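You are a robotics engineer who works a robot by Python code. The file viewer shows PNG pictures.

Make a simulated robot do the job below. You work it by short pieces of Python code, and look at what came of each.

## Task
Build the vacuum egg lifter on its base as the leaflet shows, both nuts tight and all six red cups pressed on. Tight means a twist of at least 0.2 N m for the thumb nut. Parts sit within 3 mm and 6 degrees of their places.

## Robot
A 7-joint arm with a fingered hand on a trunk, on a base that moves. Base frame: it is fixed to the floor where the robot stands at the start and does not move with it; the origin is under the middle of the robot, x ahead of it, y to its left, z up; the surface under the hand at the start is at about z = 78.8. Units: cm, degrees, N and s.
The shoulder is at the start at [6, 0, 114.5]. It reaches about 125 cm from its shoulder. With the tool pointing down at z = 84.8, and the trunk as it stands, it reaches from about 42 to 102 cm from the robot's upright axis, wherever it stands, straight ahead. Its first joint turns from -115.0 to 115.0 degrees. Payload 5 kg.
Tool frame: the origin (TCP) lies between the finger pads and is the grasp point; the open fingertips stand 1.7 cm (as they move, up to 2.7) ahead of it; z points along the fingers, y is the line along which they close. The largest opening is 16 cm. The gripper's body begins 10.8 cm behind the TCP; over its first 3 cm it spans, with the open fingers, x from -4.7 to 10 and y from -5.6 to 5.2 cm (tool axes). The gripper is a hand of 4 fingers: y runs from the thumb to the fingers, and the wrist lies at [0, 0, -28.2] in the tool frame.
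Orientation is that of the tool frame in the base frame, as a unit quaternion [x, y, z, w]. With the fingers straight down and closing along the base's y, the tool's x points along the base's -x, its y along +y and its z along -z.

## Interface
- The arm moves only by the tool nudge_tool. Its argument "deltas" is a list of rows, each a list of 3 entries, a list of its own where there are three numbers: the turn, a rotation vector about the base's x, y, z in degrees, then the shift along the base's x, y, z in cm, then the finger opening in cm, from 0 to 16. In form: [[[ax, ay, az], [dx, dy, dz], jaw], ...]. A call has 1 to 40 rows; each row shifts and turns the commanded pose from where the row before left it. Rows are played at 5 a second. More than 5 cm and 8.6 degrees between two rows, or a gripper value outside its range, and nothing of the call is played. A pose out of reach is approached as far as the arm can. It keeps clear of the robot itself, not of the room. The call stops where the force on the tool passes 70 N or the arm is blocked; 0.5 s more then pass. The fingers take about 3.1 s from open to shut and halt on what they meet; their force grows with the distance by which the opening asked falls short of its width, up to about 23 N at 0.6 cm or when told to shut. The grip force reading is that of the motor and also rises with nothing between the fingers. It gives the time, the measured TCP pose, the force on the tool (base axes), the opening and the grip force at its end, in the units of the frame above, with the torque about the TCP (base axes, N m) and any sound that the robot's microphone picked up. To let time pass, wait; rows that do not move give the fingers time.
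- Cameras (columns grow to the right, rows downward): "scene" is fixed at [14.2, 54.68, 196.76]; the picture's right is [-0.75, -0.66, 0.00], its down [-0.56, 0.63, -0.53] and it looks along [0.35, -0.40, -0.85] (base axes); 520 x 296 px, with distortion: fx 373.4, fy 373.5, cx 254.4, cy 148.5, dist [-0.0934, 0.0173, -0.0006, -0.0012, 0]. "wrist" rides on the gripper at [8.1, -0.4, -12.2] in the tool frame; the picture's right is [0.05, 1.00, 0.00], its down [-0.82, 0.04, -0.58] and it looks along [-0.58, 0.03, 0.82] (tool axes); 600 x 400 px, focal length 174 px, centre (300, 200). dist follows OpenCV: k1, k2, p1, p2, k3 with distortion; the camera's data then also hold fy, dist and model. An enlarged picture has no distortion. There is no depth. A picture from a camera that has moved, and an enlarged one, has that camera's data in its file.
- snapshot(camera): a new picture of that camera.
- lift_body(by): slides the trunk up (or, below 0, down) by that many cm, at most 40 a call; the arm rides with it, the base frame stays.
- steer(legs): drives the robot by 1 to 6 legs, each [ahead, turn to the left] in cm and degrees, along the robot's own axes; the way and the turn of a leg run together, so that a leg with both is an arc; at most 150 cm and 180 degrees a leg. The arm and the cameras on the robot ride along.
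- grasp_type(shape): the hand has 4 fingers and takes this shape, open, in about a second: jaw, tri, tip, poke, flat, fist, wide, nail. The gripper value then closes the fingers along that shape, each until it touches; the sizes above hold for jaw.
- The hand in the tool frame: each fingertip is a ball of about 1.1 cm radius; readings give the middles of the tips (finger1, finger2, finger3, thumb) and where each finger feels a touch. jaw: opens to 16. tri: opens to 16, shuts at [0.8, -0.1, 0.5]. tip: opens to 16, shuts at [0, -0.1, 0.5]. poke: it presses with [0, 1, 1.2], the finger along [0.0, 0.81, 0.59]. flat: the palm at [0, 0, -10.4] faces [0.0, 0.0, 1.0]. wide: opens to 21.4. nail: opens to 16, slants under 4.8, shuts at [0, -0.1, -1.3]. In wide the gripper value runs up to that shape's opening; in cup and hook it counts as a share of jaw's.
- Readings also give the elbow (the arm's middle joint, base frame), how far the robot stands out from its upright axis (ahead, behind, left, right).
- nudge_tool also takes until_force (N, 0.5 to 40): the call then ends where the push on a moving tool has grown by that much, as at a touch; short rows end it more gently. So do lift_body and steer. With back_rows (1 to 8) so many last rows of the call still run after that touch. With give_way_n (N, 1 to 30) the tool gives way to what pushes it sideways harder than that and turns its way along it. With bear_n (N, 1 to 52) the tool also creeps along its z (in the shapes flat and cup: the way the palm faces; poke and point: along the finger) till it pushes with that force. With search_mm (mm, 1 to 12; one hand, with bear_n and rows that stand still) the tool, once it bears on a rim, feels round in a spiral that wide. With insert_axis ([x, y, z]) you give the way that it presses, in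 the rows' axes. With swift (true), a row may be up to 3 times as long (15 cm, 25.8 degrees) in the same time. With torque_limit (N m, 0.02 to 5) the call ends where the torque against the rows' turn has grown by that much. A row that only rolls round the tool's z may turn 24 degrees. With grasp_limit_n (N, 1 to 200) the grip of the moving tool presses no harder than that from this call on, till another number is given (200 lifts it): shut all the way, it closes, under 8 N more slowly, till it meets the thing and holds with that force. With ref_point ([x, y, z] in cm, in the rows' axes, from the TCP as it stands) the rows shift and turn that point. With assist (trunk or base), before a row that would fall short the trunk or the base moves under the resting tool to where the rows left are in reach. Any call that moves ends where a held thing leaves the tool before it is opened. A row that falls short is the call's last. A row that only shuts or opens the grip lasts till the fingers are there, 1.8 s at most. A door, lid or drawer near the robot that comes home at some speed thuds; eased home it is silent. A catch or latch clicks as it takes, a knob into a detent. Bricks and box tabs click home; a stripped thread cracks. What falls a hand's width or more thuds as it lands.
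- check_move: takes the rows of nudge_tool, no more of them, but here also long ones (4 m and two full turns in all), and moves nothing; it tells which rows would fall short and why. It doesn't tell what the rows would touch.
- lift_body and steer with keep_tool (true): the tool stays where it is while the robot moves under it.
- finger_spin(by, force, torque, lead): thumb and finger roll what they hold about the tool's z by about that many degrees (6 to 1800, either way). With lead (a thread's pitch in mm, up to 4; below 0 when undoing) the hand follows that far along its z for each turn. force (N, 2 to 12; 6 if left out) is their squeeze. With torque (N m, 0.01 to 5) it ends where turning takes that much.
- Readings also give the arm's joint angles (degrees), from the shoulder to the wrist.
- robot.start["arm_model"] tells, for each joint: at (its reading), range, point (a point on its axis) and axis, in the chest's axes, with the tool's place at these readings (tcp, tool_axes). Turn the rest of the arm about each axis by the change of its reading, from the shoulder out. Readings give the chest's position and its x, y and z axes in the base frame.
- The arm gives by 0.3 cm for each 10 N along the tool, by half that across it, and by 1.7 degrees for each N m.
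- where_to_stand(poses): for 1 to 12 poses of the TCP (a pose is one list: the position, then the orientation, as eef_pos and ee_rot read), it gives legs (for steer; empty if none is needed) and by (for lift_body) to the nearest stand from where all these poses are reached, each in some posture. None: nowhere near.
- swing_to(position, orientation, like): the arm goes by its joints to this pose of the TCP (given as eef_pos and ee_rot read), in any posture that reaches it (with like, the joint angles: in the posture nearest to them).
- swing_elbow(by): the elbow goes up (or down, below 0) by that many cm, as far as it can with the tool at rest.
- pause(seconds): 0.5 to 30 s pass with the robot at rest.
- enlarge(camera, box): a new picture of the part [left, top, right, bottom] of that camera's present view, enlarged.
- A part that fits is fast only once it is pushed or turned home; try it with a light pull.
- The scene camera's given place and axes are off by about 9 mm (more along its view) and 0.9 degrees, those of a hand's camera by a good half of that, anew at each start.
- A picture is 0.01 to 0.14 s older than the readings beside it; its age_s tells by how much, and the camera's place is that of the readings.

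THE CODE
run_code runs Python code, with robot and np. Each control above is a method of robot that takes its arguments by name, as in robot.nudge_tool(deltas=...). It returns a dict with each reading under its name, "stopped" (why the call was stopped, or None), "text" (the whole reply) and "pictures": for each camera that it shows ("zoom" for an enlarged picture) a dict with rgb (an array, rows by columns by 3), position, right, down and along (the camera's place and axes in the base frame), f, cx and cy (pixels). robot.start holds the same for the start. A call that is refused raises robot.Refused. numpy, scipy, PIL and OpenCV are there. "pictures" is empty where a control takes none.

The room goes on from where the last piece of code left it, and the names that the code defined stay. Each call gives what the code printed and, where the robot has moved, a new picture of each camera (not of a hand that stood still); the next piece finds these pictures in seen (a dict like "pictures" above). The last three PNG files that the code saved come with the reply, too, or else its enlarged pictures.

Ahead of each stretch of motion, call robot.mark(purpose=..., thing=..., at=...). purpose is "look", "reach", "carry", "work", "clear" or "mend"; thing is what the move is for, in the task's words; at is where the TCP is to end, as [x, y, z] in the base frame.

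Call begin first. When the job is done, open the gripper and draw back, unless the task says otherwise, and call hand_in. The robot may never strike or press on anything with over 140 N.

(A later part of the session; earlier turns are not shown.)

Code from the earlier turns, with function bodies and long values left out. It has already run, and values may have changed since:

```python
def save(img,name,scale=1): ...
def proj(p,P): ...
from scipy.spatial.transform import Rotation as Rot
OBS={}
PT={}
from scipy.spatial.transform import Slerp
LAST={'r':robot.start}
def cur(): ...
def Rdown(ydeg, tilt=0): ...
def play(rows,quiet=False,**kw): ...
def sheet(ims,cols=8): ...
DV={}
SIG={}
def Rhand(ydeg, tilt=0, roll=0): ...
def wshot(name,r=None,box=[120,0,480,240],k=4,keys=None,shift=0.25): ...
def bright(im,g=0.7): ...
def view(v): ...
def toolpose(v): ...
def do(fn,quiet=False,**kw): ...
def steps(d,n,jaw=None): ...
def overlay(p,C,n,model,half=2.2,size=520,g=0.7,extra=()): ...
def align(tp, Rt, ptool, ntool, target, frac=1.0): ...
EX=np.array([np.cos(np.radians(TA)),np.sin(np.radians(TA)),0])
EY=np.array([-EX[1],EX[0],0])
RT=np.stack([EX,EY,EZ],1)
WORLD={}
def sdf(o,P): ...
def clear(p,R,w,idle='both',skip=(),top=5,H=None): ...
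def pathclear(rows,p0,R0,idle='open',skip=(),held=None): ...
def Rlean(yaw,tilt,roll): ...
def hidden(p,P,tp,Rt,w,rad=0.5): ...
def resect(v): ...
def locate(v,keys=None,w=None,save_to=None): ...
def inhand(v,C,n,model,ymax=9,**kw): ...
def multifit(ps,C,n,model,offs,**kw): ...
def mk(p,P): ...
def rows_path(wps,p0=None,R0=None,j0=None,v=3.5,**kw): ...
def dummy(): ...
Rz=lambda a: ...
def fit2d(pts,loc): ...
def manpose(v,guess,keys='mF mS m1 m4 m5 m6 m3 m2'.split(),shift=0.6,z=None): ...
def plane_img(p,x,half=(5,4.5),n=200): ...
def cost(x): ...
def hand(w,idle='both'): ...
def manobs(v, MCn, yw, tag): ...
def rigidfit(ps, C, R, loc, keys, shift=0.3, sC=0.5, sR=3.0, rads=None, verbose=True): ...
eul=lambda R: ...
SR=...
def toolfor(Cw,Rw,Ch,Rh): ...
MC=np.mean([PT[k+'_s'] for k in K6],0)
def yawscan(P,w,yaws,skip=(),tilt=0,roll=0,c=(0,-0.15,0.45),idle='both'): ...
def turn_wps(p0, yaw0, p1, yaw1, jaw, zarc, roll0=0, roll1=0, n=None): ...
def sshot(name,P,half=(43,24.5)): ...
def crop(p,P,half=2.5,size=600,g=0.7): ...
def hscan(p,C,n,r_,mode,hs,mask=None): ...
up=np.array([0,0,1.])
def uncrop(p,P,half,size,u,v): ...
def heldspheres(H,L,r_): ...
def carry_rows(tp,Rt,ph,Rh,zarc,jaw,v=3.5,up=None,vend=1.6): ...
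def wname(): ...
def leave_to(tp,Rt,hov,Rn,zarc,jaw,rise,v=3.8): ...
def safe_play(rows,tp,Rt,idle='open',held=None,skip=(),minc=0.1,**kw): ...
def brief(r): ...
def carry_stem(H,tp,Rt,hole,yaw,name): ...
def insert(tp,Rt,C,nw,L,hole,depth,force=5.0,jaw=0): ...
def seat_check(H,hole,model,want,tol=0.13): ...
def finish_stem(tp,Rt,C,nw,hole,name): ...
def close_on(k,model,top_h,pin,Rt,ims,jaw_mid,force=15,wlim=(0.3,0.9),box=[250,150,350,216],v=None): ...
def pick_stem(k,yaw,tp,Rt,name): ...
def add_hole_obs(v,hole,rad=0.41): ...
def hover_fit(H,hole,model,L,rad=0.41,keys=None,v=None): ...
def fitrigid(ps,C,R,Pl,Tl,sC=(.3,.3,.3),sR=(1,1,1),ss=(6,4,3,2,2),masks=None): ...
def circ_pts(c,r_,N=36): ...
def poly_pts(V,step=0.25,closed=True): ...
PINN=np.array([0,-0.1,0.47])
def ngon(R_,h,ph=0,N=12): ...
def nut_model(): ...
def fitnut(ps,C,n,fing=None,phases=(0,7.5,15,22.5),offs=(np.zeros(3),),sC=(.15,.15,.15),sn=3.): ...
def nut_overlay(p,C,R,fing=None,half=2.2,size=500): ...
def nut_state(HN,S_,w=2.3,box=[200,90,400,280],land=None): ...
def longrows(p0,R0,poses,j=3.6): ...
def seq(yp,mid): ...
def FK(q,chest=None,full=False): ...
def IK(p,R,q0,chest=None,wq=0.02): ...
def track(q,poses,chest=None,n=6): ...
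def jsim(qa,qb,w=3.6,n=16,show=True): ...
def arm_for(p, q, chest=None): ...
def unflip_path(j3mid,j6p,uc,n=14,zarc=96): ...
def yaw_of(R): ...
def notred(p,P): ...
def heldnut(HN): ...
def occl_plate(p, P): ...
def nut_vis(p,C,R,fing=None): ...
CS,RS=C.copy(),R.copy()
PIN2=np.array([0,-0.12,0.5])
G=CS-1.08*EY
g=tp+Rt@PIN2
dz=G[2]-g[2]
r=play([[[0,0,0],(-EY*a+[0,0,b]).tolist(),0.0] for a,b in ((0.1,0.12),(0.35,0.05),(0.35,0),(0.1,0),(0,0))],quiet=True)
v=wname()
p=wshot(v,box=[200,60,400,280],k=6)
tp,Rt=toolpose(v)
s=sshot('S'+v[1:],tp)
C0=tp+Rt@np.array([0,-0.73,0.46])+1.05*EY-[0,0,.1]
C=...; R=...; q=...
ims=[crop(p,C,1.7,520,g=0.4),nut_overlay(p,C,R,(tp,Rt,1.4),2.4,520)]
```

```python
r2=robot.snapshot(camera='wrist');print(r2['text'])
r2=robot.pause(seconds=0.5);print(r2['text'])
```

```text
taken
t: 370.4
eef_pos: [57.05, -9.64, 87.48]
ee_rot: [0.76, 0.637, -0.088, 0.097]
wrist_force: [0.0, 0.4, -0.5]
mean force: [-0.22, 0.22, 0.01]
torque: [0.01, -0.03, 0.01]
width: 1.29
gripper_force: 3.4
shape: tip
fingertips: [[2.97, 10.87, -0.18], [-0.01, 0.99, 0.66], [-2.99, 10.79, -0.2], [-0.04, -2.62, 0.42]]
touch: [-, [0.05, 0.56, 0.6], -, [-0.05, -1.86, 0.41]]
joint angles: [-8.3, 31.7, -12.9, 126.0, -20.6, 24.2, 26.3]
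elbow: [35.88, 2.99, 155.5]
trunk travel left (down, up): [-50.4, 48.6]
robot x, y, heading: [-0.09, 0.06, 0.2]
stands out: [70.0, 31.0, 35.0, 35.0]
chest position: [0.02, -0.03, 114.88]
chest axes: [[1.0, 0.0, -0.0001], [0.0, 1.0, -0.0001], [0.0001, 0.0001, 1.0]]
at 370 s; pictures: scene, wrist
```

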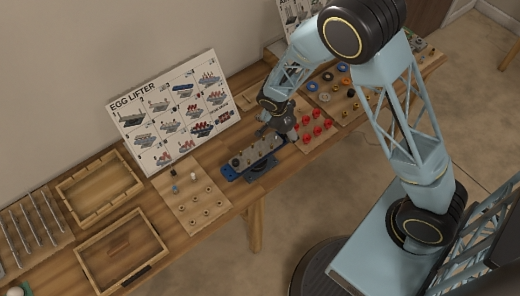

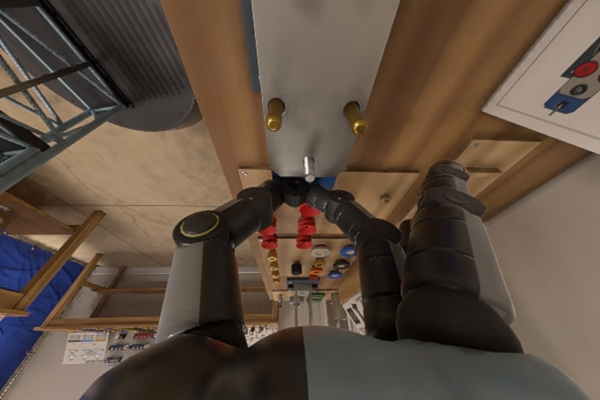

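```python
LAST['r']=r2
HN=((C-tp)@Rt,R[:,2]@Rt);print(HN)
WORLD.pop('nut2',None)
R0_=Rlean(-10.1,75,0)@Rot.from_euler('x',-2,degrees=True).as_matrix()
ph,Rh=align(tp,R0_,HN[0]-2.2*HN[1],HN[1],SR+[0,0,0.6]);print(ph,Rh@HN[1],yaw_of(Rh),Rh[:,2])
sl_=Slerp([0,1],Rot.from_matrix([Rt,Rh]));B_=HN[0]-1.0*HN[1];g0=tp+Rt@B_;g1=ph+Rh@B_;W_=[]
for u,dv,z,vv in ((0.04,0,g0[2]+1.0,1.0),(0.3,0.03,g0[2]+3.0,2.0),(0.65,0.3,g1[2]+0.9,2.0),(0.95,0.92,g1[2]+0.7,1.5),(1,1,g1[2],0.8)):
    R_=sl_(u).as_matrix();g=g0+(g1-g0)*dv;g[2]=z;W_.append((g-R_@B_,R_,0.0,vv))
rows=rows_path(W_,p0=tp,R0=Rt,v=2.0,w=7.5,round_=0.2)
print(pathclear(rows[1:],tp+rows[0][1],Rt,'both',held=heldnut(HN)))
r=safe_play(rows,tp,Rt,'both',held=heldnut(HN),skip=('man',),minc=0.1);brief(r);print(r['joint angles'],r['fingertips'])
v=wname();p=wshot(v,box=[200,90,400,280],k=6);tp,Rt=toolpose(v);s=sshot('S'+v[1:],tp)
C,R,q=fitnut([p,s],tp+Rt@HN[0],Rt@HN[1],(tp,Rt,1.5),offs=[Rt@np.array(o) for o in ((0,0,0),(0,-.15,0),(0,.15,0),(-.15,0,0),(.15,0,0))])
print((C-tp)@Rt,R[:,2]@Rt,q,'neck-stud',(C-2.2*R[:,2]-SR)@RT,'axis',R[:,2])
save(sheet([nut_overlay(p,C,R,(tp,Rt,1.5),4,700),nut_overlay(s,C,R,(tp,Rt,1.5),5,700)]),'a.png')
```

```text
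(array([ 1.062, -0.685,  0.375]), array([ 0.965,  0.002, -0.262]))
[58.507 -7.235 90.682] [0. 0. 1.] -12.030756607421164 [ 0.202  0.944 -0.262]
[(0.49, ('held', 'studR'), 13), (0.52, ('held', 'plate'), 0), (0.77, ('thumbtip', 'man'), 0), (0.78, ('thumbtip', 'studR'), 13), (0.86, ('held', 'man'), 0), (0.89, ('thumbtip', 'plate'), 0)]
15 [(0.34, ('held', 'plate'), 0), (0.51, ('held', 'studR'), 14), (0.69, ('thumbtip', 'plate'), 0)] every row is in reach
{'t': 373.9, 'eef_pos': [58.43, -7.26, 90.67], 'wrist_force': [0.0, -0.1, 0.1], 'width': 1.34, 'gripper_force': 3.2, 'touch': [None, [-0.04, 0.47, 0.6], None, [-0.01, -1.91, 0.41]]}
[61.5, 58.6, 31.1, 113.3, 44.7, 61.5, -62.4] [[3.0, 10.24, 0.12], [-0.01, 0.99, 0.66], [-3.01, 10.18, 0.11], [-0.04, -2.62, 0.42]]
[ 1.023 -0.609  0.451] [ 0.966  0.045 -0.254] 0.5755395683453237 neck-stud [-0.07  -0.075  0.602] axis [ 0.048 -0.     0.999]
at 374 s; pictures: scene, wrist, a.png
```

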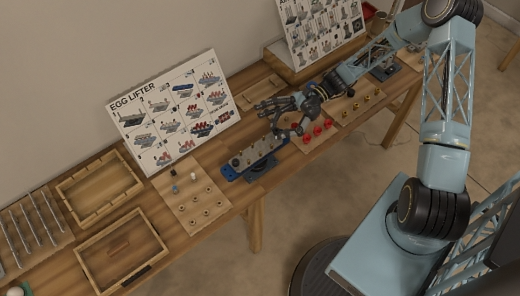

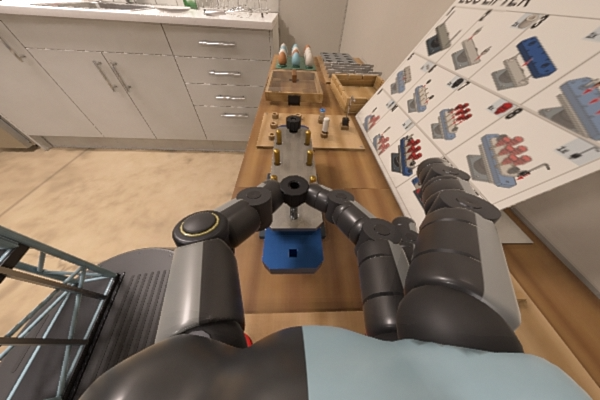

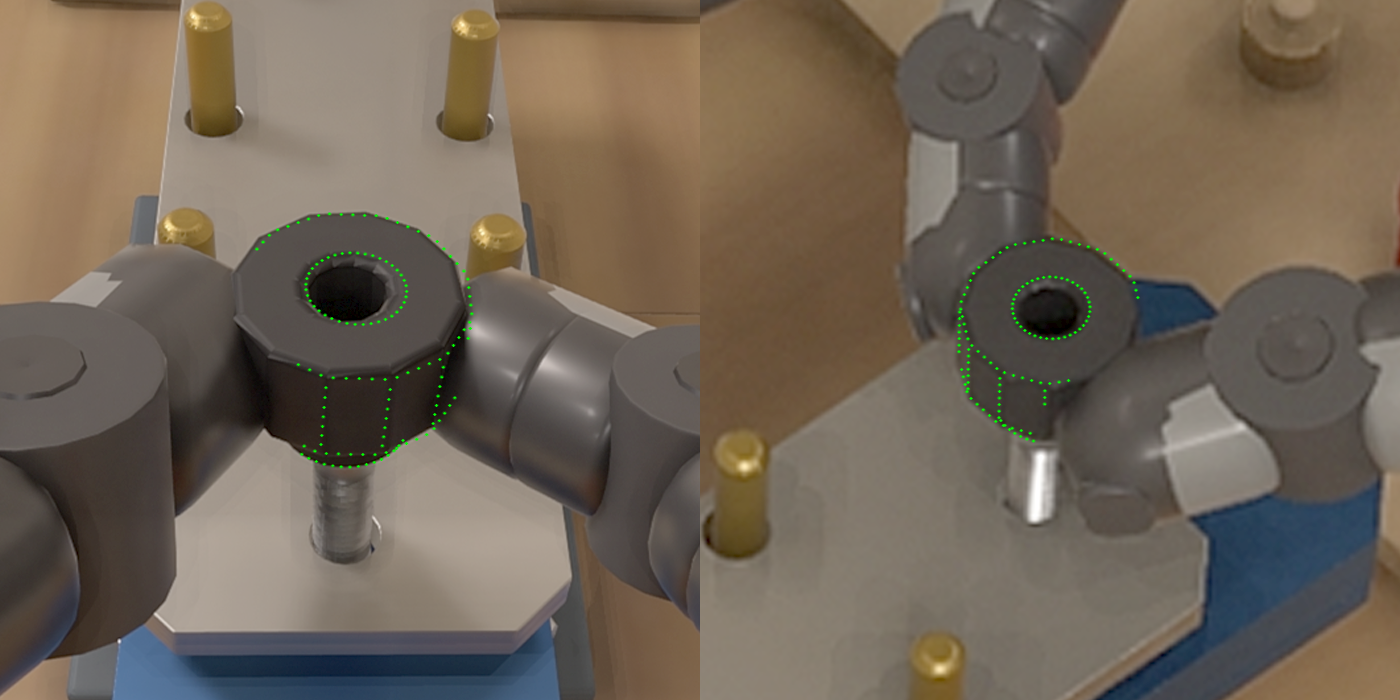

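```python
STEMTOP=[('c',0,0.18,'all'),('c',-0.16,0.39,'all'),('s',-0.25,-1.5,0.39)]
def landmarks(v,keys,verbose=True):
    p=view(v)
    for k in keys:
        Cc,nn_,q=multifit(p,PT[k],up,STEMTOP,[np.array([a,b,0]) for a in (-.12,0,.12) for b in (-.12,0,.12)],sn=0.05,sC=(.3,.3,.002),ss=(4,3,2))
        if verbose: print(k,np.round((Cc-PT[k])@RT,2),round(q,2))
        if q>0.6: OBS.setdefault(k,{})[v]=proj(p,Cc)[0];SIG[k,v]=1.5
    if any(v in OBS.get(k,{}) for k in keys): resect(v)
    return toolpose(v)
tp,Rt=landmarks(v,['top_m2','top_m5','top_m1','top_m4']);p=view(v);print(tp,DV.get(v))
res=[]
for dy in (-.08,0,.08):
    C,R,q=fitnut([p,s],tp+Rt@(HN[0]+[0,dy,0]),Rt@HN[1],(tp,Rt,2.4),sn=1.5);res.append((q,C,R))
    print((C-tp)@Rt,R[:,2]@Rt,round(q,2),'neck-stud',(C-2.2*R[:,2]-SR)@RT,'axis',R[:,2]@RT)
q,C,R=max(res,key=lambda a:a[0])
stud=[('s',-1.0,-1.85,0.36),('c',-1.93,0.38,'front')]
save(sheet([nut_overlay(p,C,R,(tp,Rt,2.4),2.5,520),overlay(p,SR,up,stud,2.5,520),overlay(s,SR,up,stud,3,520)]),'a.png')
```

```text
top_m2 [ 0.   -0.11  0.  ] 0.69
top_m5 [ 0.   -0.08 -0.  ] 0.66
top_m1 [ 0.04 -0.13 -0.  ] 0.76
top_m4 [ 0.01 -0.13 -0.  ] 0.71
[58.439 -7.307 90.772] [-0.004 -0.04  -0.002  0.04  -0.008 -0.011]
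[ 1.045 -0.697  0.456] [ 0.971 -0.004 -0.24 ] 0.49 neck-stud [-0.059 -0.058  0.654] axis [-0.001  0.023  1.   ]
[ 1.046 -0.683  0.458] [ 0.971  0.002 -0.238] 0.55 neck-stud [-0.056 -0.062  0.655] axis [0.005 0.026 1.   ]
[ 1.051 -0.657  0.447] [ 0.971  0.023 -0.239] 0.58 neck-stud [-0.077 -0.067  0.663] axis [0.026 0.024 0.999]
at 374 s; pictures: a.png
```

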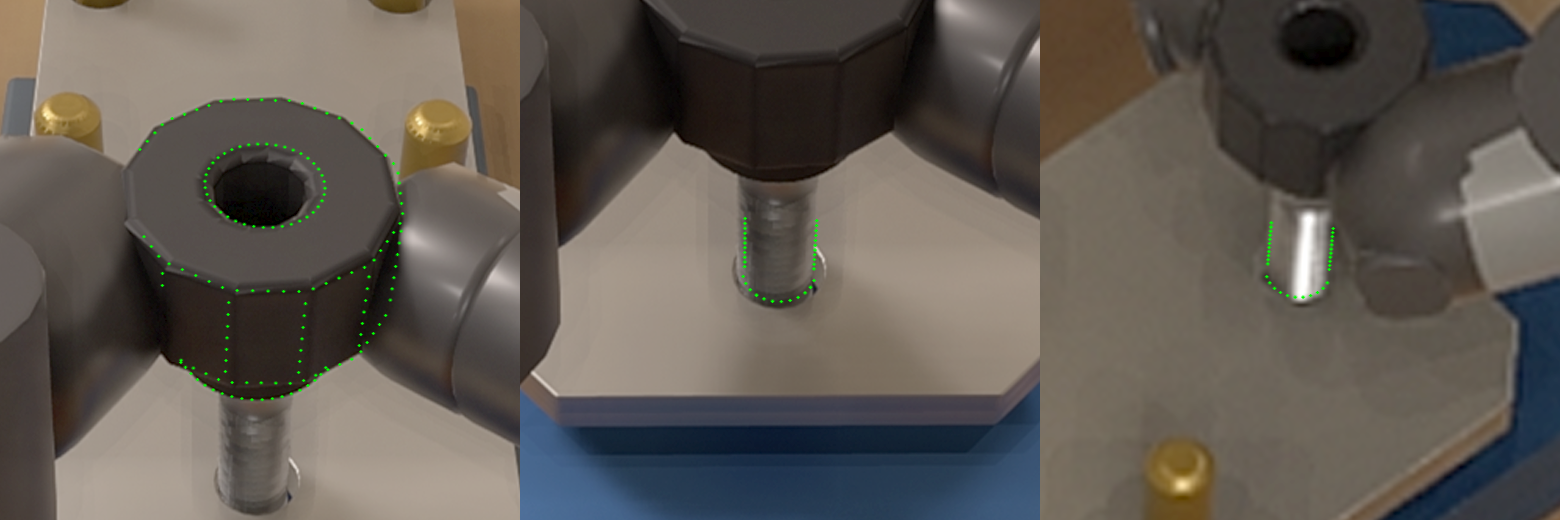

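```python
HN=((C-tp)@Rt,R[:,2]@Rt)
d=0.04*EX+0.06*EY
r=play([[[0,0,0],[float(d[0]),float(d[1]),-0.3],0.0]]+steps([0,0,-1.9],10,0.0),quiet=True,until_force=2.0);brief(r)
v=wname();p=wshot(v,box=[200,90,400,280],k=6);tp,Rt=landmarks(v,['top_m2','top_m5','top_m1','top_m4'],False);p=view(v);s=sshot('S'+v[1:],tp)
C,R,q=fitnut([p,s],tp+Rt@HN[0],Rt@HN[1],(tp,Rt,2.4),offs=[np.array(o) for o in ((0,0,0),(0,0,.2),(0,0,.4))],sn=2)
print(tp,(C-tp)@Rt,R[:,2]@Rt,q,'neck-stud',(C-2.2*R[:,2]-SR)@RT,'axis',R[:,2])
save(sheet([nut_overlay(p,C,R,(tp,Rt,2.4),3,600),nut_overlay(s,C,R,(tp,Rt,2.4),4,600)]),'a.png')
```

```text
{'t': 376.5, 'eef_pos': [58.54, -7.19, 88.59], 'wrist_force': [0.3, 0.2, 1.2], 'width': 1.3, 'gripper_force': 3.2, 'touch': [None, [0.01, 0.48, 0.59], None, [-0.01, -1.95, 0.41]]}
[58.471 -7.205 88.658] [ 1.121 -0.685  0.36 ] [ 0.967 -0.001 -0.255] 0.5947712418300654 neck-stud [-0.037  0.006 -1.363] axis [0.001 0.009 1.   ]
at 377 s; pictures: scene, wrist, a.png
```

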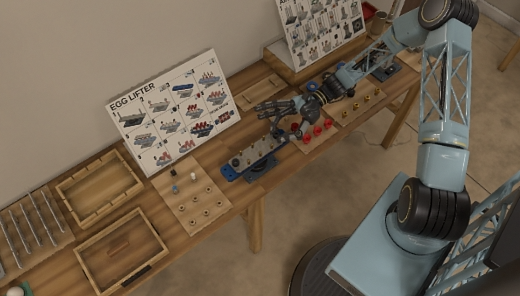

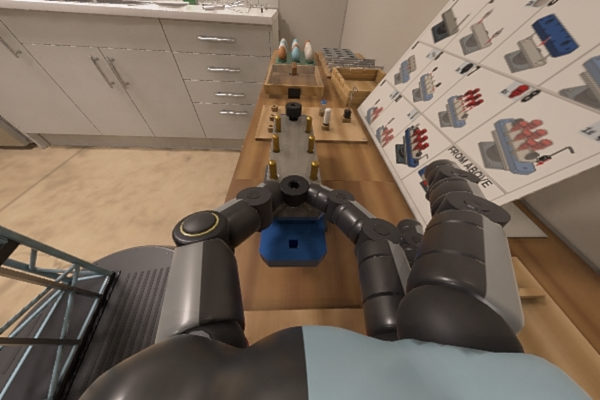

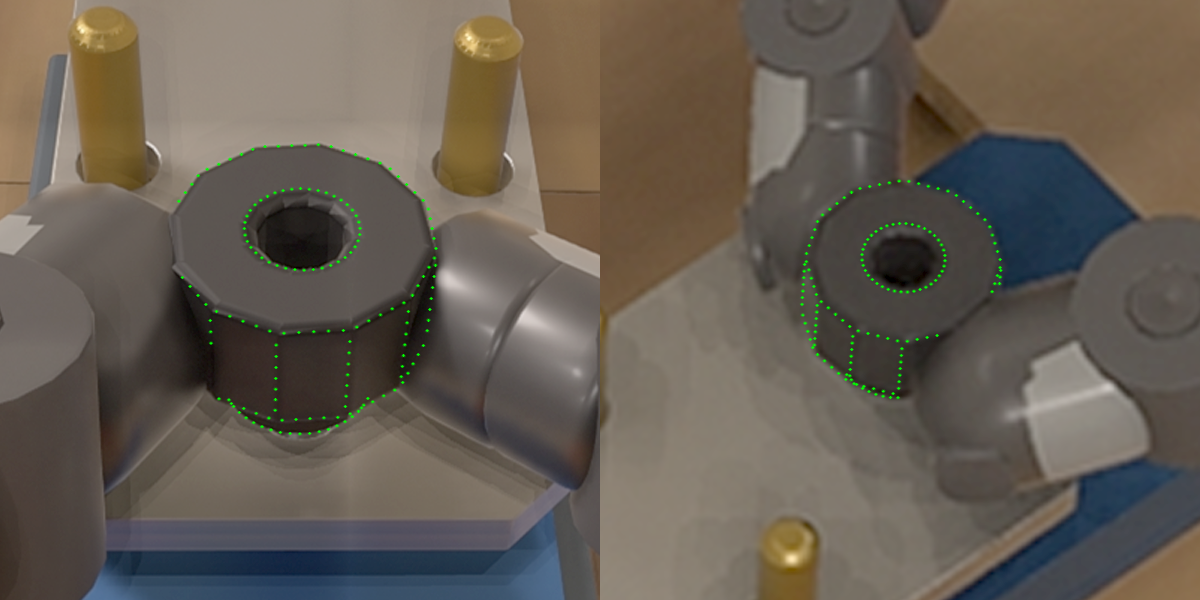

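```python
Rv=Rhand(-10.1,0,2.5);Gs=np.array([SR[0],SR[1],89.1]);pv=Gs-Rv@PINN
g0=tp+Rt@np.array([0,-0.685,0.5])
sl_=Slerp([0,1],Rot.from_matrix([Rt,Rv]))
first=tp+Rt@np.array([0,-0.6,0])+[0,0,0.1];W_=[]
for u,z in ((0.3,88.95),(0.65,89.1),(1,89.1)):
    R_=sl_(u).as_matrix();W_.append((np.array([SR[0],SR[1],z])-R_@PINN,R_,3.4))
rows=[[[0,0,0],((first-tp)*f_).tolist(),j] for f_,j in ((0.2,2.3),(0.4,3.0),(0.4,3.4))]+rows_path(W_,p0=first,R0=Rt,j0=3.4,v=2,w=8)
robot.mark(purpose='reach',thing='right thumb nut, to spin it down',at=pv.round(1).tolist())
r=safe_play(rows,tp,Rt,'open',skip=('studR',),minc=0.1);brief(r);print(r['joint angles'],r['fingertips'])
v=wname();p=wshot(v,box=[200,60,400,280],k=6);tp,Rt=landmarks(v,['top_m3','top_m6'],True);p=view(v);s=sshot('S'+v[1:],tp)
C,R,q=fitnut([p],np.array([SR[0],SR[1],89.64]),up,(tp,Rt,3.3),offs=[np.array(o) for o in ((0,0,0),(0,0,.2))],sn=2,sC=(.1,.1,.15))
print(tp,'in tool',(C-tp)@Rt,R[:,2]@Rt,q,'neck-stud',(C-2.2*R[:,2]-SR)@RT,'axis',R[:,2])
save(sheet([nut_overlay(p,C,R,(tp,Rt,3.3),3.5,600),nut_overlay(s,C,R,(tp,Rt,3.3),4,600)]),'a.png')
```

```text
14 [(0.36, ('thumbtip', 'plate'), 0), (0.55, ('fingertip', 'plate'), 0), (1.02, ('thumb', 'plate'), 0)] every row is in reach
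{'t': 379.9, 'eef_pos': [58.04, -6.35, 89.49], 'wrist_force': [0.4, 0.2, 0.0], 'width': 3.35, 'gripper_force': 0.0}
[6.8, 27.9, -0.1, 126.1, 0.0, 23.7, 2.8] [[2.98, 12.43, -1.4], [0.03, 2.82, 0.6], [-3.04, 12.41, -1.36], [0.0, -3.02, 0.31]]
top_m3 [-0.05  0.02  0.  ] 0.73
top_m6 [-0.06  0.02  0.  ] 0.71
[58.074 -6.371 89.502] in tool [-0.07  -0.096 -0.111] [-0.023  0.054 -0.998] 0.6742857142857143 neck-stud [-0.041  0.098 -1.399] axis [ 0.008 -0.027  1.   ]
at 380 s; pictures: scene, wrist, a.png
```

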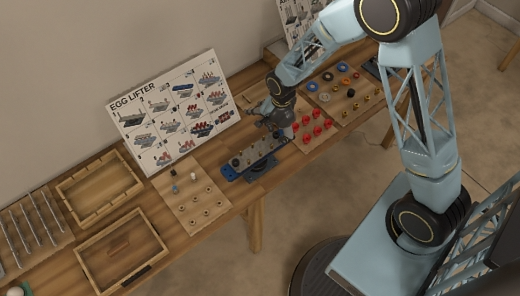

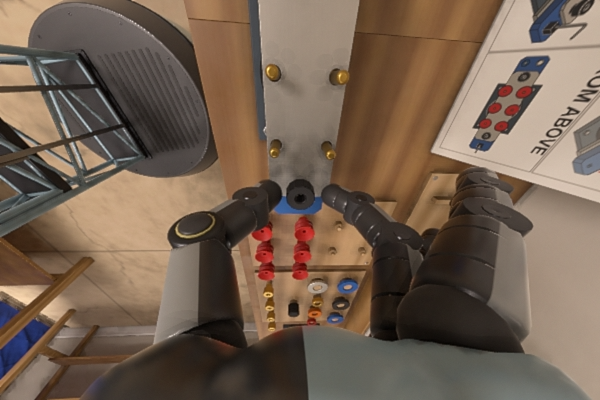

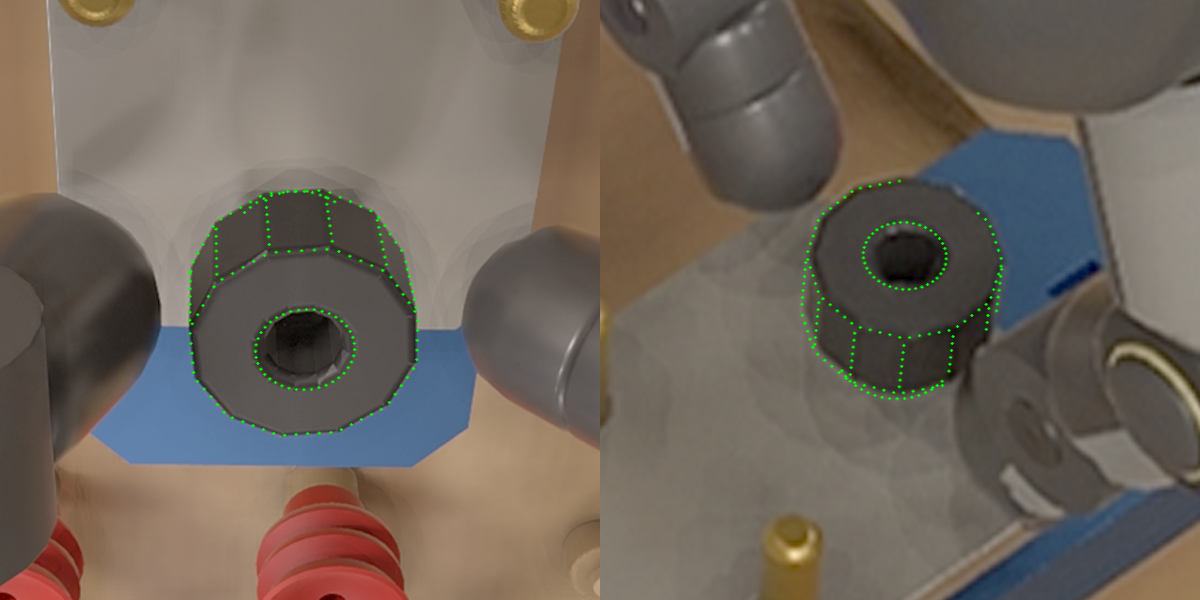

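```python
robot.mark(purpose='work',thing='right thumb nut, tighten',at=[58.0,-6.4,89.0])
d=Rt@np.array([-0.06,0,0]);d[2]=0.05
r=play([[[0,0,0],d.tolist(),2.9]],quiet=True,grasp_limit_n=12)
r=do('finger_spin',by=1800,force=6,lead=1.25,torque=0.3);LAST['jaw']=r['width']
v=wname();p=wshot(v,box=[200,60,400,280],k=6);tp,Rt=landmarks(v,['top_m3','top_m6'],True);p=view(v);s=sshot('S'+v[1:],tp)
C,R,q=fitnut([p],np.array([SR[0],SR[1],89.1]),up,(tp,Rt,r['width']),offs=[np.array(o) for o in ((0,0,0),(0,0,.2),(0,0,.4))],sn=1,sC=(.06,.06,.25))
print(tp,'in tool',(C-tp)@Rt,q,'top',C,'axis',R[:,2])
save(sheet([nut_overlay(p,C,R,(tp,Rt,2.8),3.5,600),nut_overlay(s,C,R,(tp,Rt,2.8),4,600)]),'a.png')
```

```text
t: 446.0 | eef_pos: [57.8, -6.38, 88.93] | ee_rot: [-0.413, 0.91, -0.012, 0.02] | wrist_force: [0.5, -0.5, -0.1] | mean force: [0.49, 0.17, 0.19] | torque: [0.02, -0.02, 0.03] | width: 2.91 | gripper_force: 0.1 | fingertips: [[2.99, 12.38, -1.48], [-0.02, 2.52, 0.69], [-3.01, 12.47, -1.49], [-0.05, -2.65, 0.35]] | joint angles: [-35.1, 40.0, -51.0, 126.6, 56.4, 36.8, 164.1] | fingers rolled: 1110.0 | strokes: 7
top_m3 [-0.06 -0.04  0.  ] 0.61
top_m6 [-0.06  0.01 -0.  ] 0.6
[57.854 -6.416 88.995] in tool [-0.103 -0.088 -0.223] 0.7237569060773481 top [57.977 -6.395 89.224] axis [0.011 0.014 1.   ]
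at 446 s; pictures: scene, wrist, a.png
```

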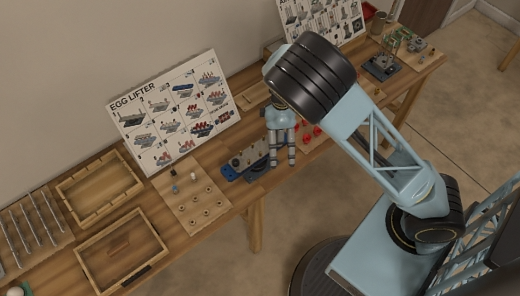

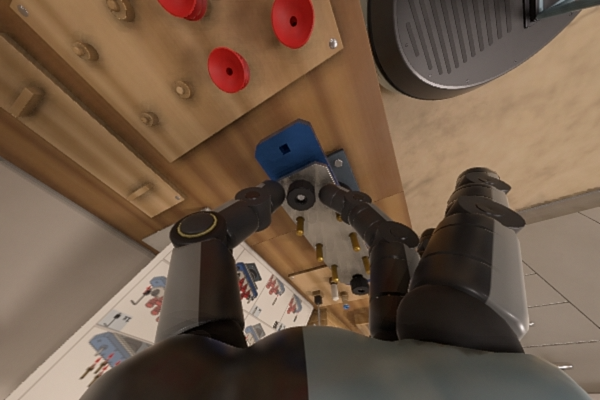

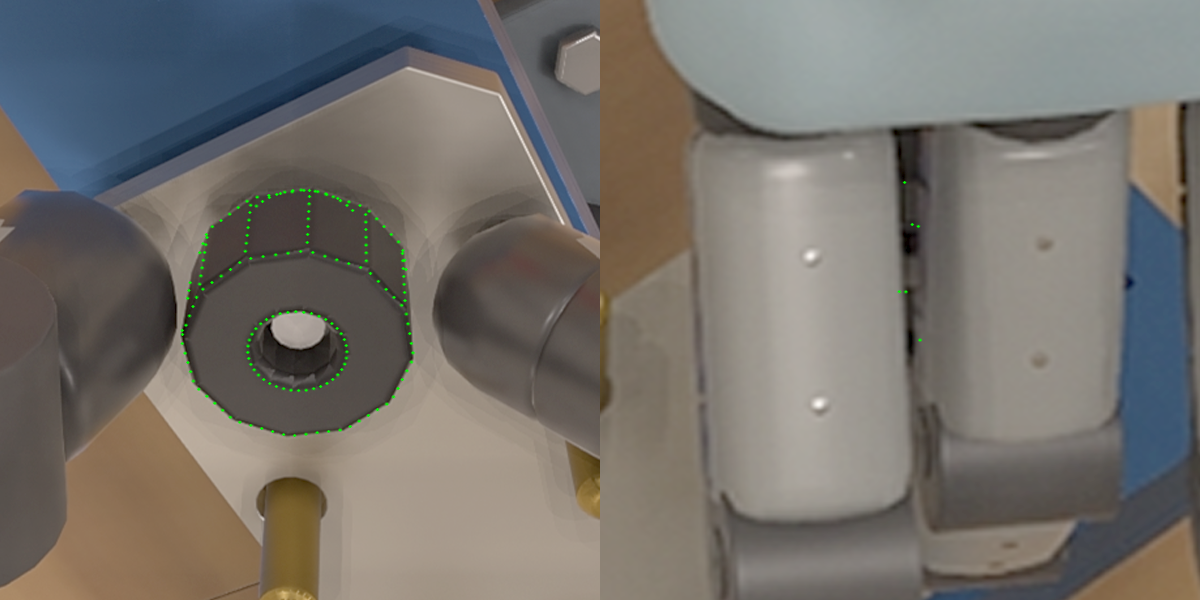

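```python
print(r['text'],r['stopped'],yaw_of(Rt))
p2=wshot(wname(),box=[260,190,390,310],k=6)
save(bright(p2['rgb'],0.7),'a.png')
```

```text
t: 446.0
eef_pos: [57.8, -6.38, 88.93]
ee_rot: [-0.413, 0.91, -0.012, 0.02]
wrist_force: [0.5, -0.5, -0.1]
mean force: [0.49, 0.17, 0.19]
torque: [0.02, -0.02, 0.03]
width: 2.91
gripper_force: 0.1
shape: tip
fingertips: [[2.99, 12.38, -1.48], [-0.02, 2.52, 0.69], [-3.01, 12.47, -1.49], [-0.05, -2.65, 0.35]]
joint angles: [-35.1, 40.0, -51.0, 126.6, 56.4, 36.8, 164.1]
elbow: [36.04, 16.91, 151.46]
trunk travel left (down, up): [-50.5, 48.5]
robot x, y, heading: [-0.09, 0.06, 0.2]
stands out: [64.8, 31.0, 35.0, 35.0]
chest position: [0.02, 0.07, 115.13]
chest axes: [[1.0, 0.0, -0.0001], [0.0, 1.0, -0.0001], [0.0001, 0.0001, 1.0]]
fingers rolled: 1110.0
strokes: 7 None 138.74293489898074
at 446 s; pictures: a.png
```

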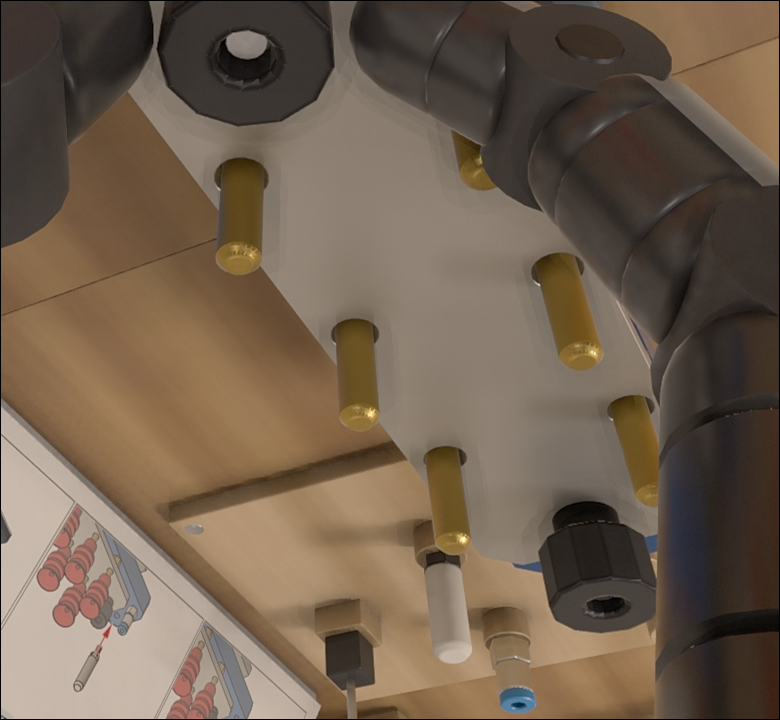

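```python
def rollrows(deg,per,jaw,R):
    n=int(np.ceil(abs(deg)/per));z=R[:,2]/np.linalg.norm(R[:,2])
    return [[(-z*deg/n).tolist(),[0,0,0],jaw] for _ in range(n)]   # deg>0: counter-clockwise from above
R1=Rdown(yaw_of(Rt)+5);p1=np.array([C[0]-0.01,C[1]-0.03,89.05])
first=[np.degrees(Rot.from_matrix(R1@Rt.T).as_rotvec()).tolist(),(p1-tp).tolist(),2.9]
rows=[first]+rollrows(226,22.6,2.9,R1)
print(first,pathclear(rows,tp,Rt,'both',skip=('studR',)),robot.check_move(deltas=rows+rollrows(-210,15,0,R1))['text'].split('\n')[0])
r=play(rows,quiet=True);brief(r);print(r['joint angles'],yaw_of(cur()[1]))
r=play([[[0,0,0],[0,0,0],0.0]],quiet=True,grasp_limit_n=15);brief(r);print(r['torque'])
r=play(rollrows(-210,15,0.0,R1),quiet=True,torque_limit=0.3);brief(r);print(r['torque'],r['joint angles'],yaw_of(cur()[1]))
```

```text
[[0.20325958035652586, 2.690948277742631, 4.9694485978822645], [0.11320025454832461, -0.0093937318030628, 0.05503726743550885], 2.9] [(-0.23, ('thumbtip', 'st_m3_s'), 4), (-0.2, ('thumbtip', 'st_m6_s'), 7), (0.3, ('thumbtip', 'plate'), 0), (0.48, ('fingertip', 'plate'), 0), (0.84, ('thumb', 'st_m3_s'), 4), (0.84, ('thumb', 'st_m6_s'), 7)] every row is in reach
{'t': 448.7, 'eef_pos': [57.88, -6.33, 89.0], 'wrist_force': [0.4, 0.2, -0.9], 'width': 2.74, 'gripper_force': 0.1}
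[9.9, 29.0, 3.5, 124.7, -4.6, 26.2, -12.7] 9.978602749076234
{'t': 450.0, 'eef_pos': [57.96, -6.39, 88.97], 'wrist_force': [-0.8, -0.6, 0.2], 'mean force': [-0.04, 0.12, 0.44], 'width': 1.89, 'gripper_force': 15.3, 'touch': [None, [-0.04, 1.1, 0.59], None, [0.09, -1.38, 0.42]]}
[-0.03, 0.0, 0.01]
{'t': 453.3, 'eef_pos': [57.98, -6.3, 88.92], 'wrist_force': [-1.2, -0.6, 0.4], 'width': 1.82, 'gripper_force': 15.3, 'touch': [None, [0.01, 1.22, 0.7], None, [-0.03, -1.26, 0.37]]}
[-0.02, 0.03, 0.05] [-32.2, 39.3, -47.8, 124.6, 49.9, 38.0, 149.2] 159.47721041547948
at 453 s; pictures: scene, wrist
```

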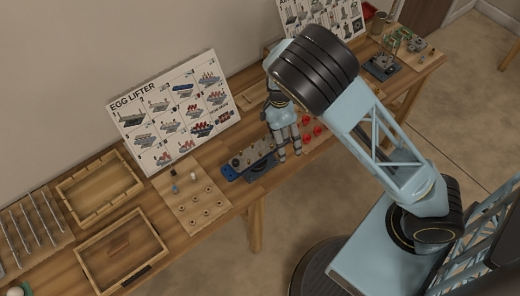

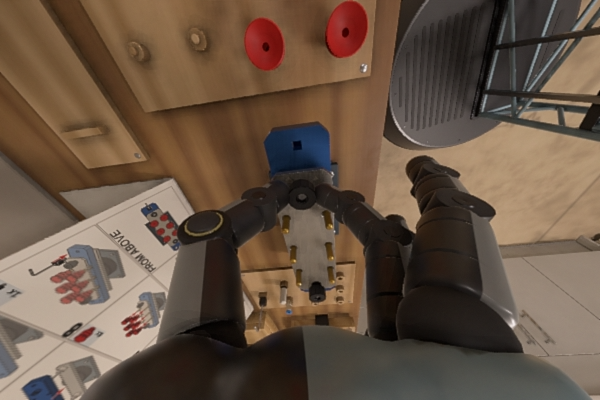

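```python
def stroke(per=10,lim=0.3,back=210):
    R_=cur()[1]
    r=play([[[0,0,0],[0,0,-0.04],2.9]]+[[[0,0,0],[0,0,0],2.9]]+rollrows(back,23.5,2.9,Rdown(0)),quiet=True)
    r=play([[[0,0,0],[0,0,0],0.0]],quiet=True,grasp_limit_n=15);t0=r['torque'];y0=yaw_of(cur()[1])
    r=play(rollrows(-back,per,0.0,Rdown(0)),quiet=True,torque_limit=lim);brief(r);print('torque',t0,'->',r['torque'],'turned',(y0-yaw_of(cur()[1]))%360)
    return r
r=stroke()
v=wname();p=wshot(v,box=[240,130,360,260],k=6);tp,Rt=toolpose(v)
C,R,q=fitnut([p],np.array([SR[0],SR[1],89.1]),up,(tp,Rt,2.2),offs=[np.array(o) for o in ((0,0,0),(0,0,.2))],sn=1,sC=(.06,.06,.25))
print(tp,'in tool',(C-tp)@Rt,q,'top',C,'axis',R[:,2])
save(nut_overlay(p,C,R,(tp,Rt,2.2),3.5,600),'a.png')
```

```text
{'t': 463.6, 'eef_pos': [58.0, -6.35, 89.04], 'wrist_force': [-0.6, -0.1, -0.4], 'width': 2.03, 'gripper_force': 14.6, 'touch': [None, [0.0, 1.23, 0.54], None, [0.03, -1.2, 0.3]]}
torque [0.0, 0.02, 0.05] -> [0.01, 0.03, 0.22] turned 209.76435091916514
[58.036 -6.387 89.08 ] in tool [0.018 0.074 0.004] 0.7133757961783439 top [57.96  -6.379 89.076] axis [0.008 0.021 1.   ]
at 464 s; pictures: scene, wrist, a.png
```

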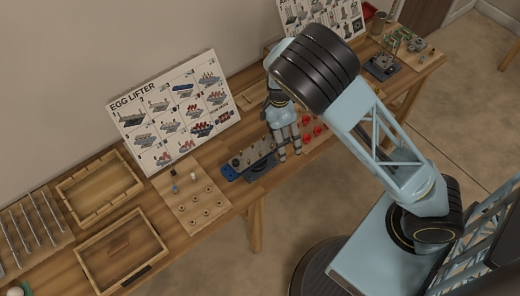

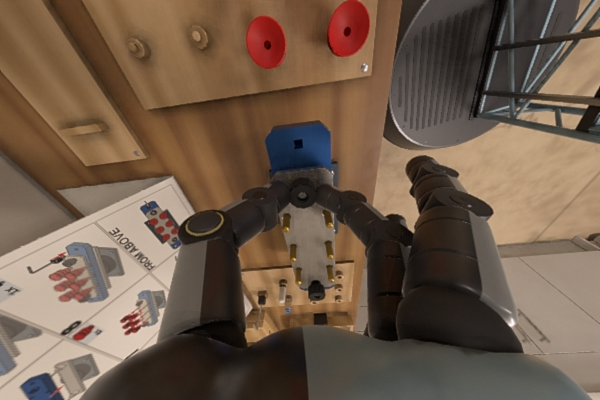

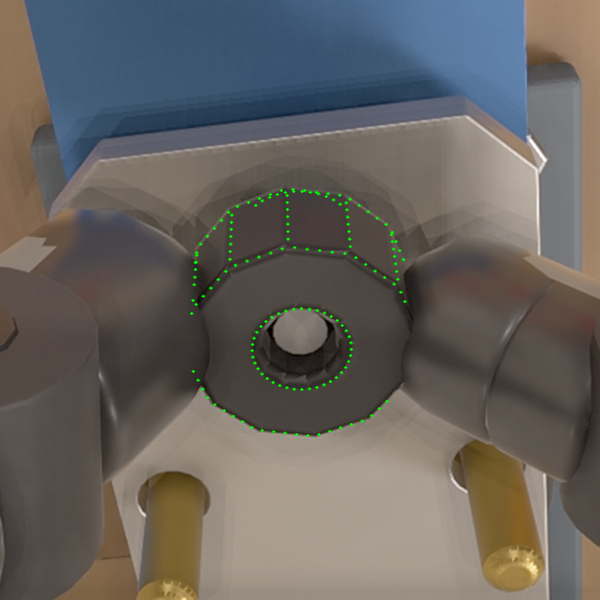

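```python
def phase(R): return np.degrees(np.arctan2(R[1,0],R[0,0]))%30
ph0=phase(R);y0=yaw_of(Rt)
r=play(rollrows(-16,2.0,0.0,Rdown(0)),quiet=True,torque_limit=0.13);brief(r);print(r['torque'],r['fingertips'])
v=wname();p=wshot(v,box=[240,130,360,260],k=6);tp,Rt=toolpose(v)
C,R,q=fitnut([p],C,up,(tp,Rt,2.2),sn=1,sC=(.06,.06,.1))
print('hand turned',y0-yaw_of(Rt),'nut turned',(ph0-phase(R))%30,q,C)
save(nut_overlay(p,C,R,(tp,Rt,2.2),3.5,600),'a.png')
```

```text
{'t': 465.5, 'eef_pos': [58.02, -6.37, 89.05], 'wrist_force': [0.1, -1.1, 0.6], 'width': 2.02, 'gripper_force': 14.6, 'touch': [None, [-0.07, 1.32, 0.63], None, [0.02, -1.17, 0.35]]}
[0.04, 0.02, 0.23] [[3.05, 9.41, 0.47], [-0.02, 1.96, 0.59], [-2.98, 9.33, 0.49], [-0.01, -2.08, 0.37]]
hand turned 15.61216281214189 nut turned 10.427649071111489 0.678082191780822 [57.97  -6.398 89.046]
at 465 s; pictures: scene, wrist, a.png
```

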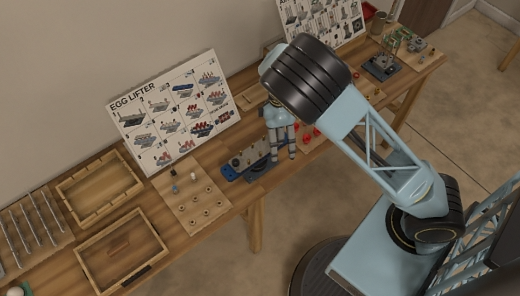

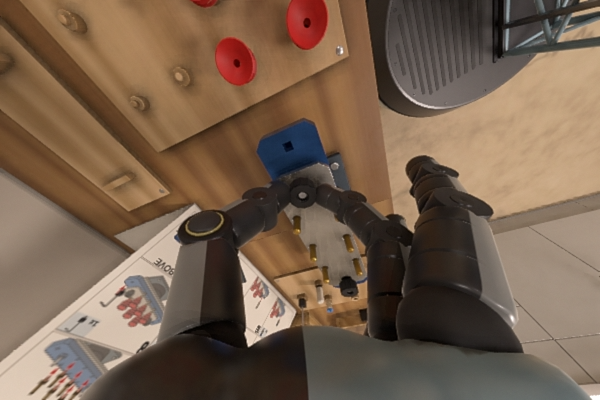

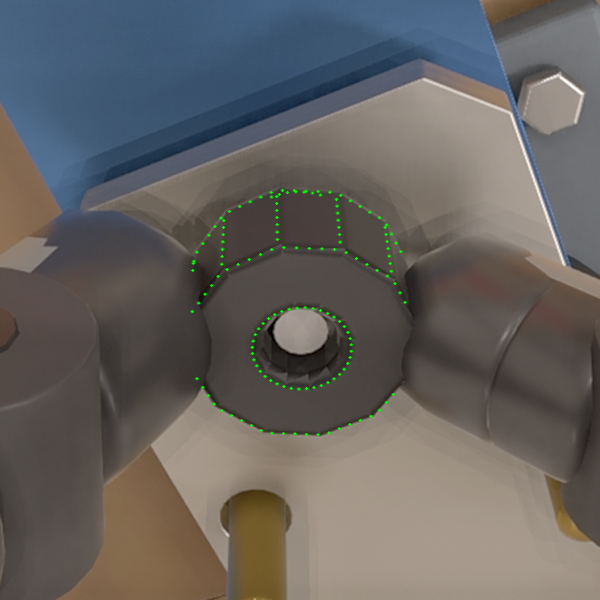

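```python
r=play([[[0,0,0],[0,0,-0.05],2.9]]+[[[0,0,0],[0,0,0],2.9]]+rollrows(62,21,2.9,Rdown(0)),quiet=True)
r=play([[[0,0,0],[0,0,0],0.0]],quiet=True,grasp_limit_n=200);brief(r);print(r['torque'])
v=wname();p=wshot(v,box=[240,130,360,260],k=6);tp,Rt=toolpose(v);C,R,q=fitnut([p],C,up,(tp,Rt,2.2),sn=1,sC=(.06,.06,.1));ph0=phase(R);y0=yaw_of(Rt)
r=play(rollrows(-60,4.0,0.0,Rdown(0)),quiet=True,torque_limit=0.3);brief(r);print(r['torque'],r['fingertips'])
v=wname();p=wshot(v,box=[240,130,360,260],k=6);tp,Rt=toolpose(v)
C,R,q=fitnut([p],C,up,(tp,Rt,2.2),sn=1,sC=(.06,.06,.1))
print('hand turned',(y0-yaw_of(Rt))%360,'nut turned (mod 30)',(ph0-phase(R))%30,q,C)
save(nut_overlay(p,C,R,(tp,Rt,2.2),3.5,600),'a.png')
```

```text
{'t': 470.2, 'eef_pos': [57.94, -6.26, 88.84], 'wrist_force': [-2.4, -1.5, 0.4], 'mean force': [-0.32, -0.31, 0.33], 'width': 1.98, 'gripper_force': 23.5, 'touch': [None, [0.08, 1.28, 0.6], None, [-0.16, -1.12, 0.42]]}
[0.03, 0.07, -0.1]
STOPPED: stopped in row 10: the torque grew by the amount asked; the commanded pose is now the measured one
{'t': 474.2, 'eef_pos': [57.96, -6.24, 88.84], 'wrist_force': [-1.5, -1.2, 0.4], 'width': 1.94, 'gripper_force': 22.9, 'touch': [None, [-0.04, 1.29, 0.59], None, [0.14, -1.21, 0.32]], 'stopped': 'stopped in row 10: the torque grew by the amount asked; the commanded pose is now the measured one'}
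[-0.05, 0.02, 0.24] [[3.0, 9.83, 0.51], [-0.04, 1.98, 0.63], [-2.97, 10.09, 0.3], [0.04, -2.16, 0.35]]
hand turned 33.475727673647384 nut turned (mod 30) 21.79546275922425 0.47368421052631576 [57.993 -6.452 89.229]
at 474 s; pictures: scene, wrist, a.png
```

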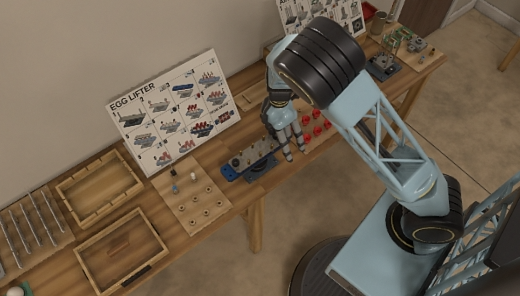

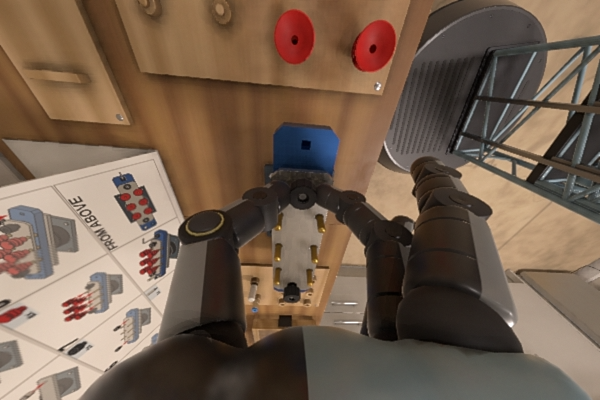

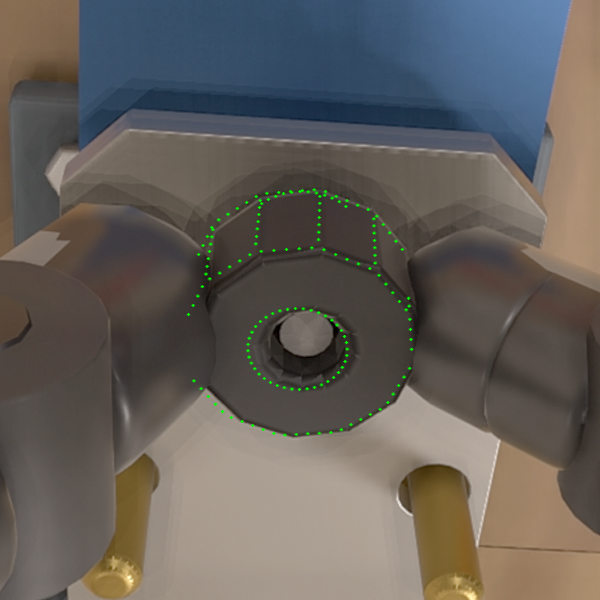

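```python
def nutphase(v,S_,w=2.2):
    p=view(v);tp,Rt=toolpose(v)
    C,R,q=fitnut([p],np.array([S_[0],S_[1],89.08]),up,(tp,Rt,w),offs=[np.array([a,b,0]) for a in (-.1,0,.1) for b in (-.1,0,.1)],phases=(0,10,20),sn=1,sC=(.1,.1,.06))
    return phase(R),C,R,q
ph0=nutphase(v,SR)[0];y0=yaw_of(Rt)
r=play(rollrows(-24,3.0,0.0,Rdown(0))+[[[0,0,0],[0,0,0],0.0]]*2,quiet=True,torque_limit=0.12);brief(r);print(r['torque'],r['fingertips'])
v=wname();p=wshot(v,box=[240,130,360,260],k=6);tp,Rt=toolpose(v)
ph1,C,R,q=nutphase(v,SR)
print('hand turned',(y0-yaw_of(Rt))%360,'nut turned (mod 30)',(ph0-ph1)%30,q,C,yaw_of(Rt))
save(nut_overlay(p,C,R,(tp,Rt,2.2),3.5,600),'a.png')
```

```text
STOPPED: stopped in row 6: the torque grew by the amount asked; the commanded pose is now the measured one
{'t': 476.7, 'eef_pos': [57.97, -6.24, 88.85], 'wrist_force': [-0.7, -0.8, 0.3], 'width': 1.94, 'gripper_force': 22.4, 'touch': [None, [-0.07, 1.3, 0.61], None, [0.1, -1.19, 0.42]], 'stopped': 'stopped in row 6: the torque grew by the amount asked; the commanded pose is now the measured one'}
[-0.01, 0.05, 0.26] [[3.0, 9.83, 0.51], [-0.04, 1.98, 0.63], [-2.97, 10.09, 0.3], [0.04, -2.16, 0.35]]
hand turned 13.73305089949676 nut turned (mod 30) 11.055417018813557 0.7333333333333333 [57.943 -6.408 89.062] 158.07468281946007
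at 477 s; pictures: scene, wrist, a.png
```

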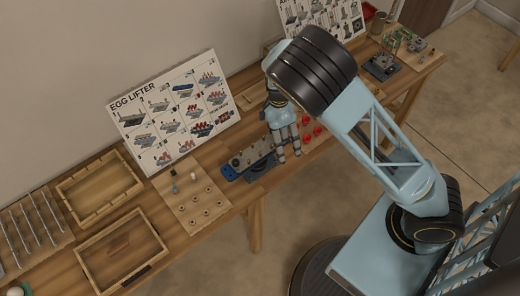

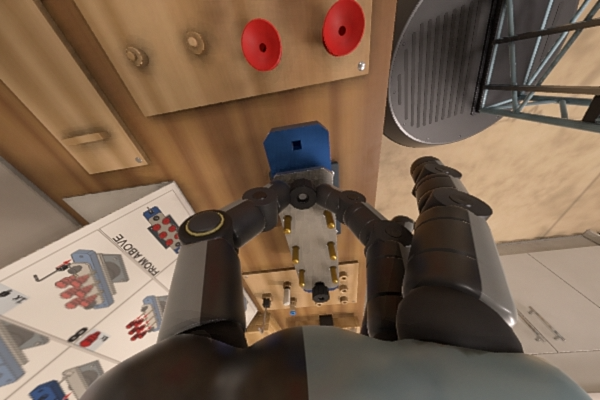

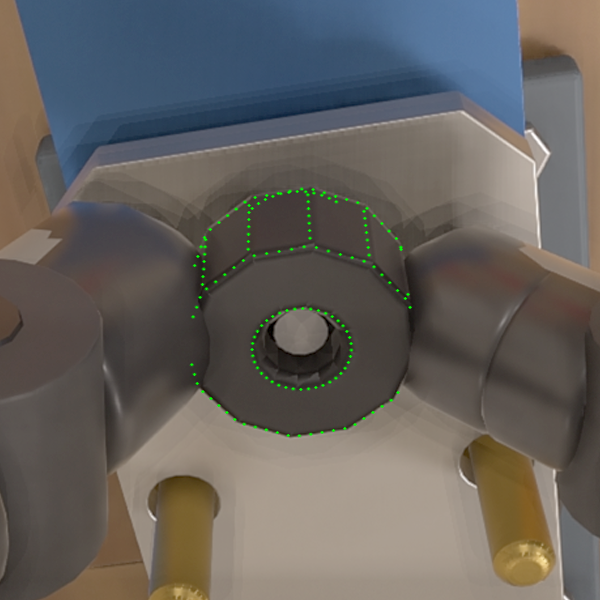

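```python
ph0=ph1;y0=yaw_of(Rt)
r=play(rollrows(-9,2.25,0.0,Rdown(0)),quiet=True,torque_limit=0.3);brief(r);print(r['torque'])
v=wname();p=wshot(v,box=[240,130,360,260],k=6);tp,Rt=toolpose(v)
ph1,C,R,q=nutphase(v,SR)
print('hand turned',(y0-yaw_of(Rt))%360,'nut turned (mod 30)',(ph0-ph1+5)%30-5,q,C,yaw_of(Rt));dummy()
```

```text
{'t': 477.9, 'eef_pos': [58.01, -6.39, 88.9], 'wrist_force': [-0.8, -0.7, 0.5], 'width': 1.94, 'gripper_force': 22.4, 'touch': [None, [-0.12, 1.31, 0.65], None, [0.02, -1.2, 0.36]]}
[0.01, 0.09, 0.37]
hand turned 9.0226273711271 nut turned (mod 30) 6.098803302074771 0.6959459459459459 [57.949 -6.418 89.085] 149.05205544833296
at 478 s; pictures: scene, wrist, a.png
```

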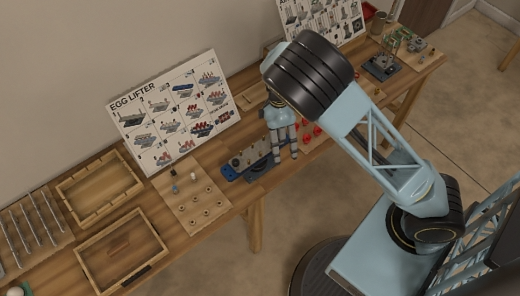

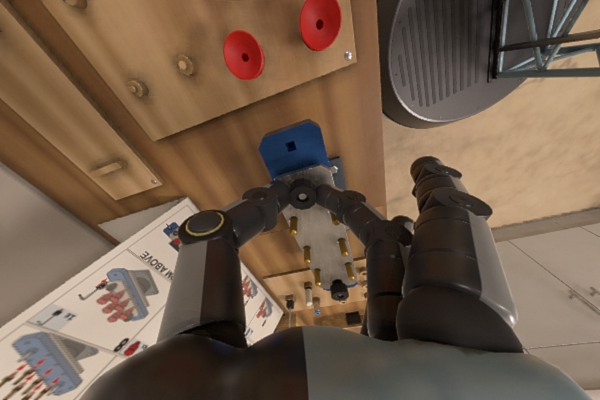

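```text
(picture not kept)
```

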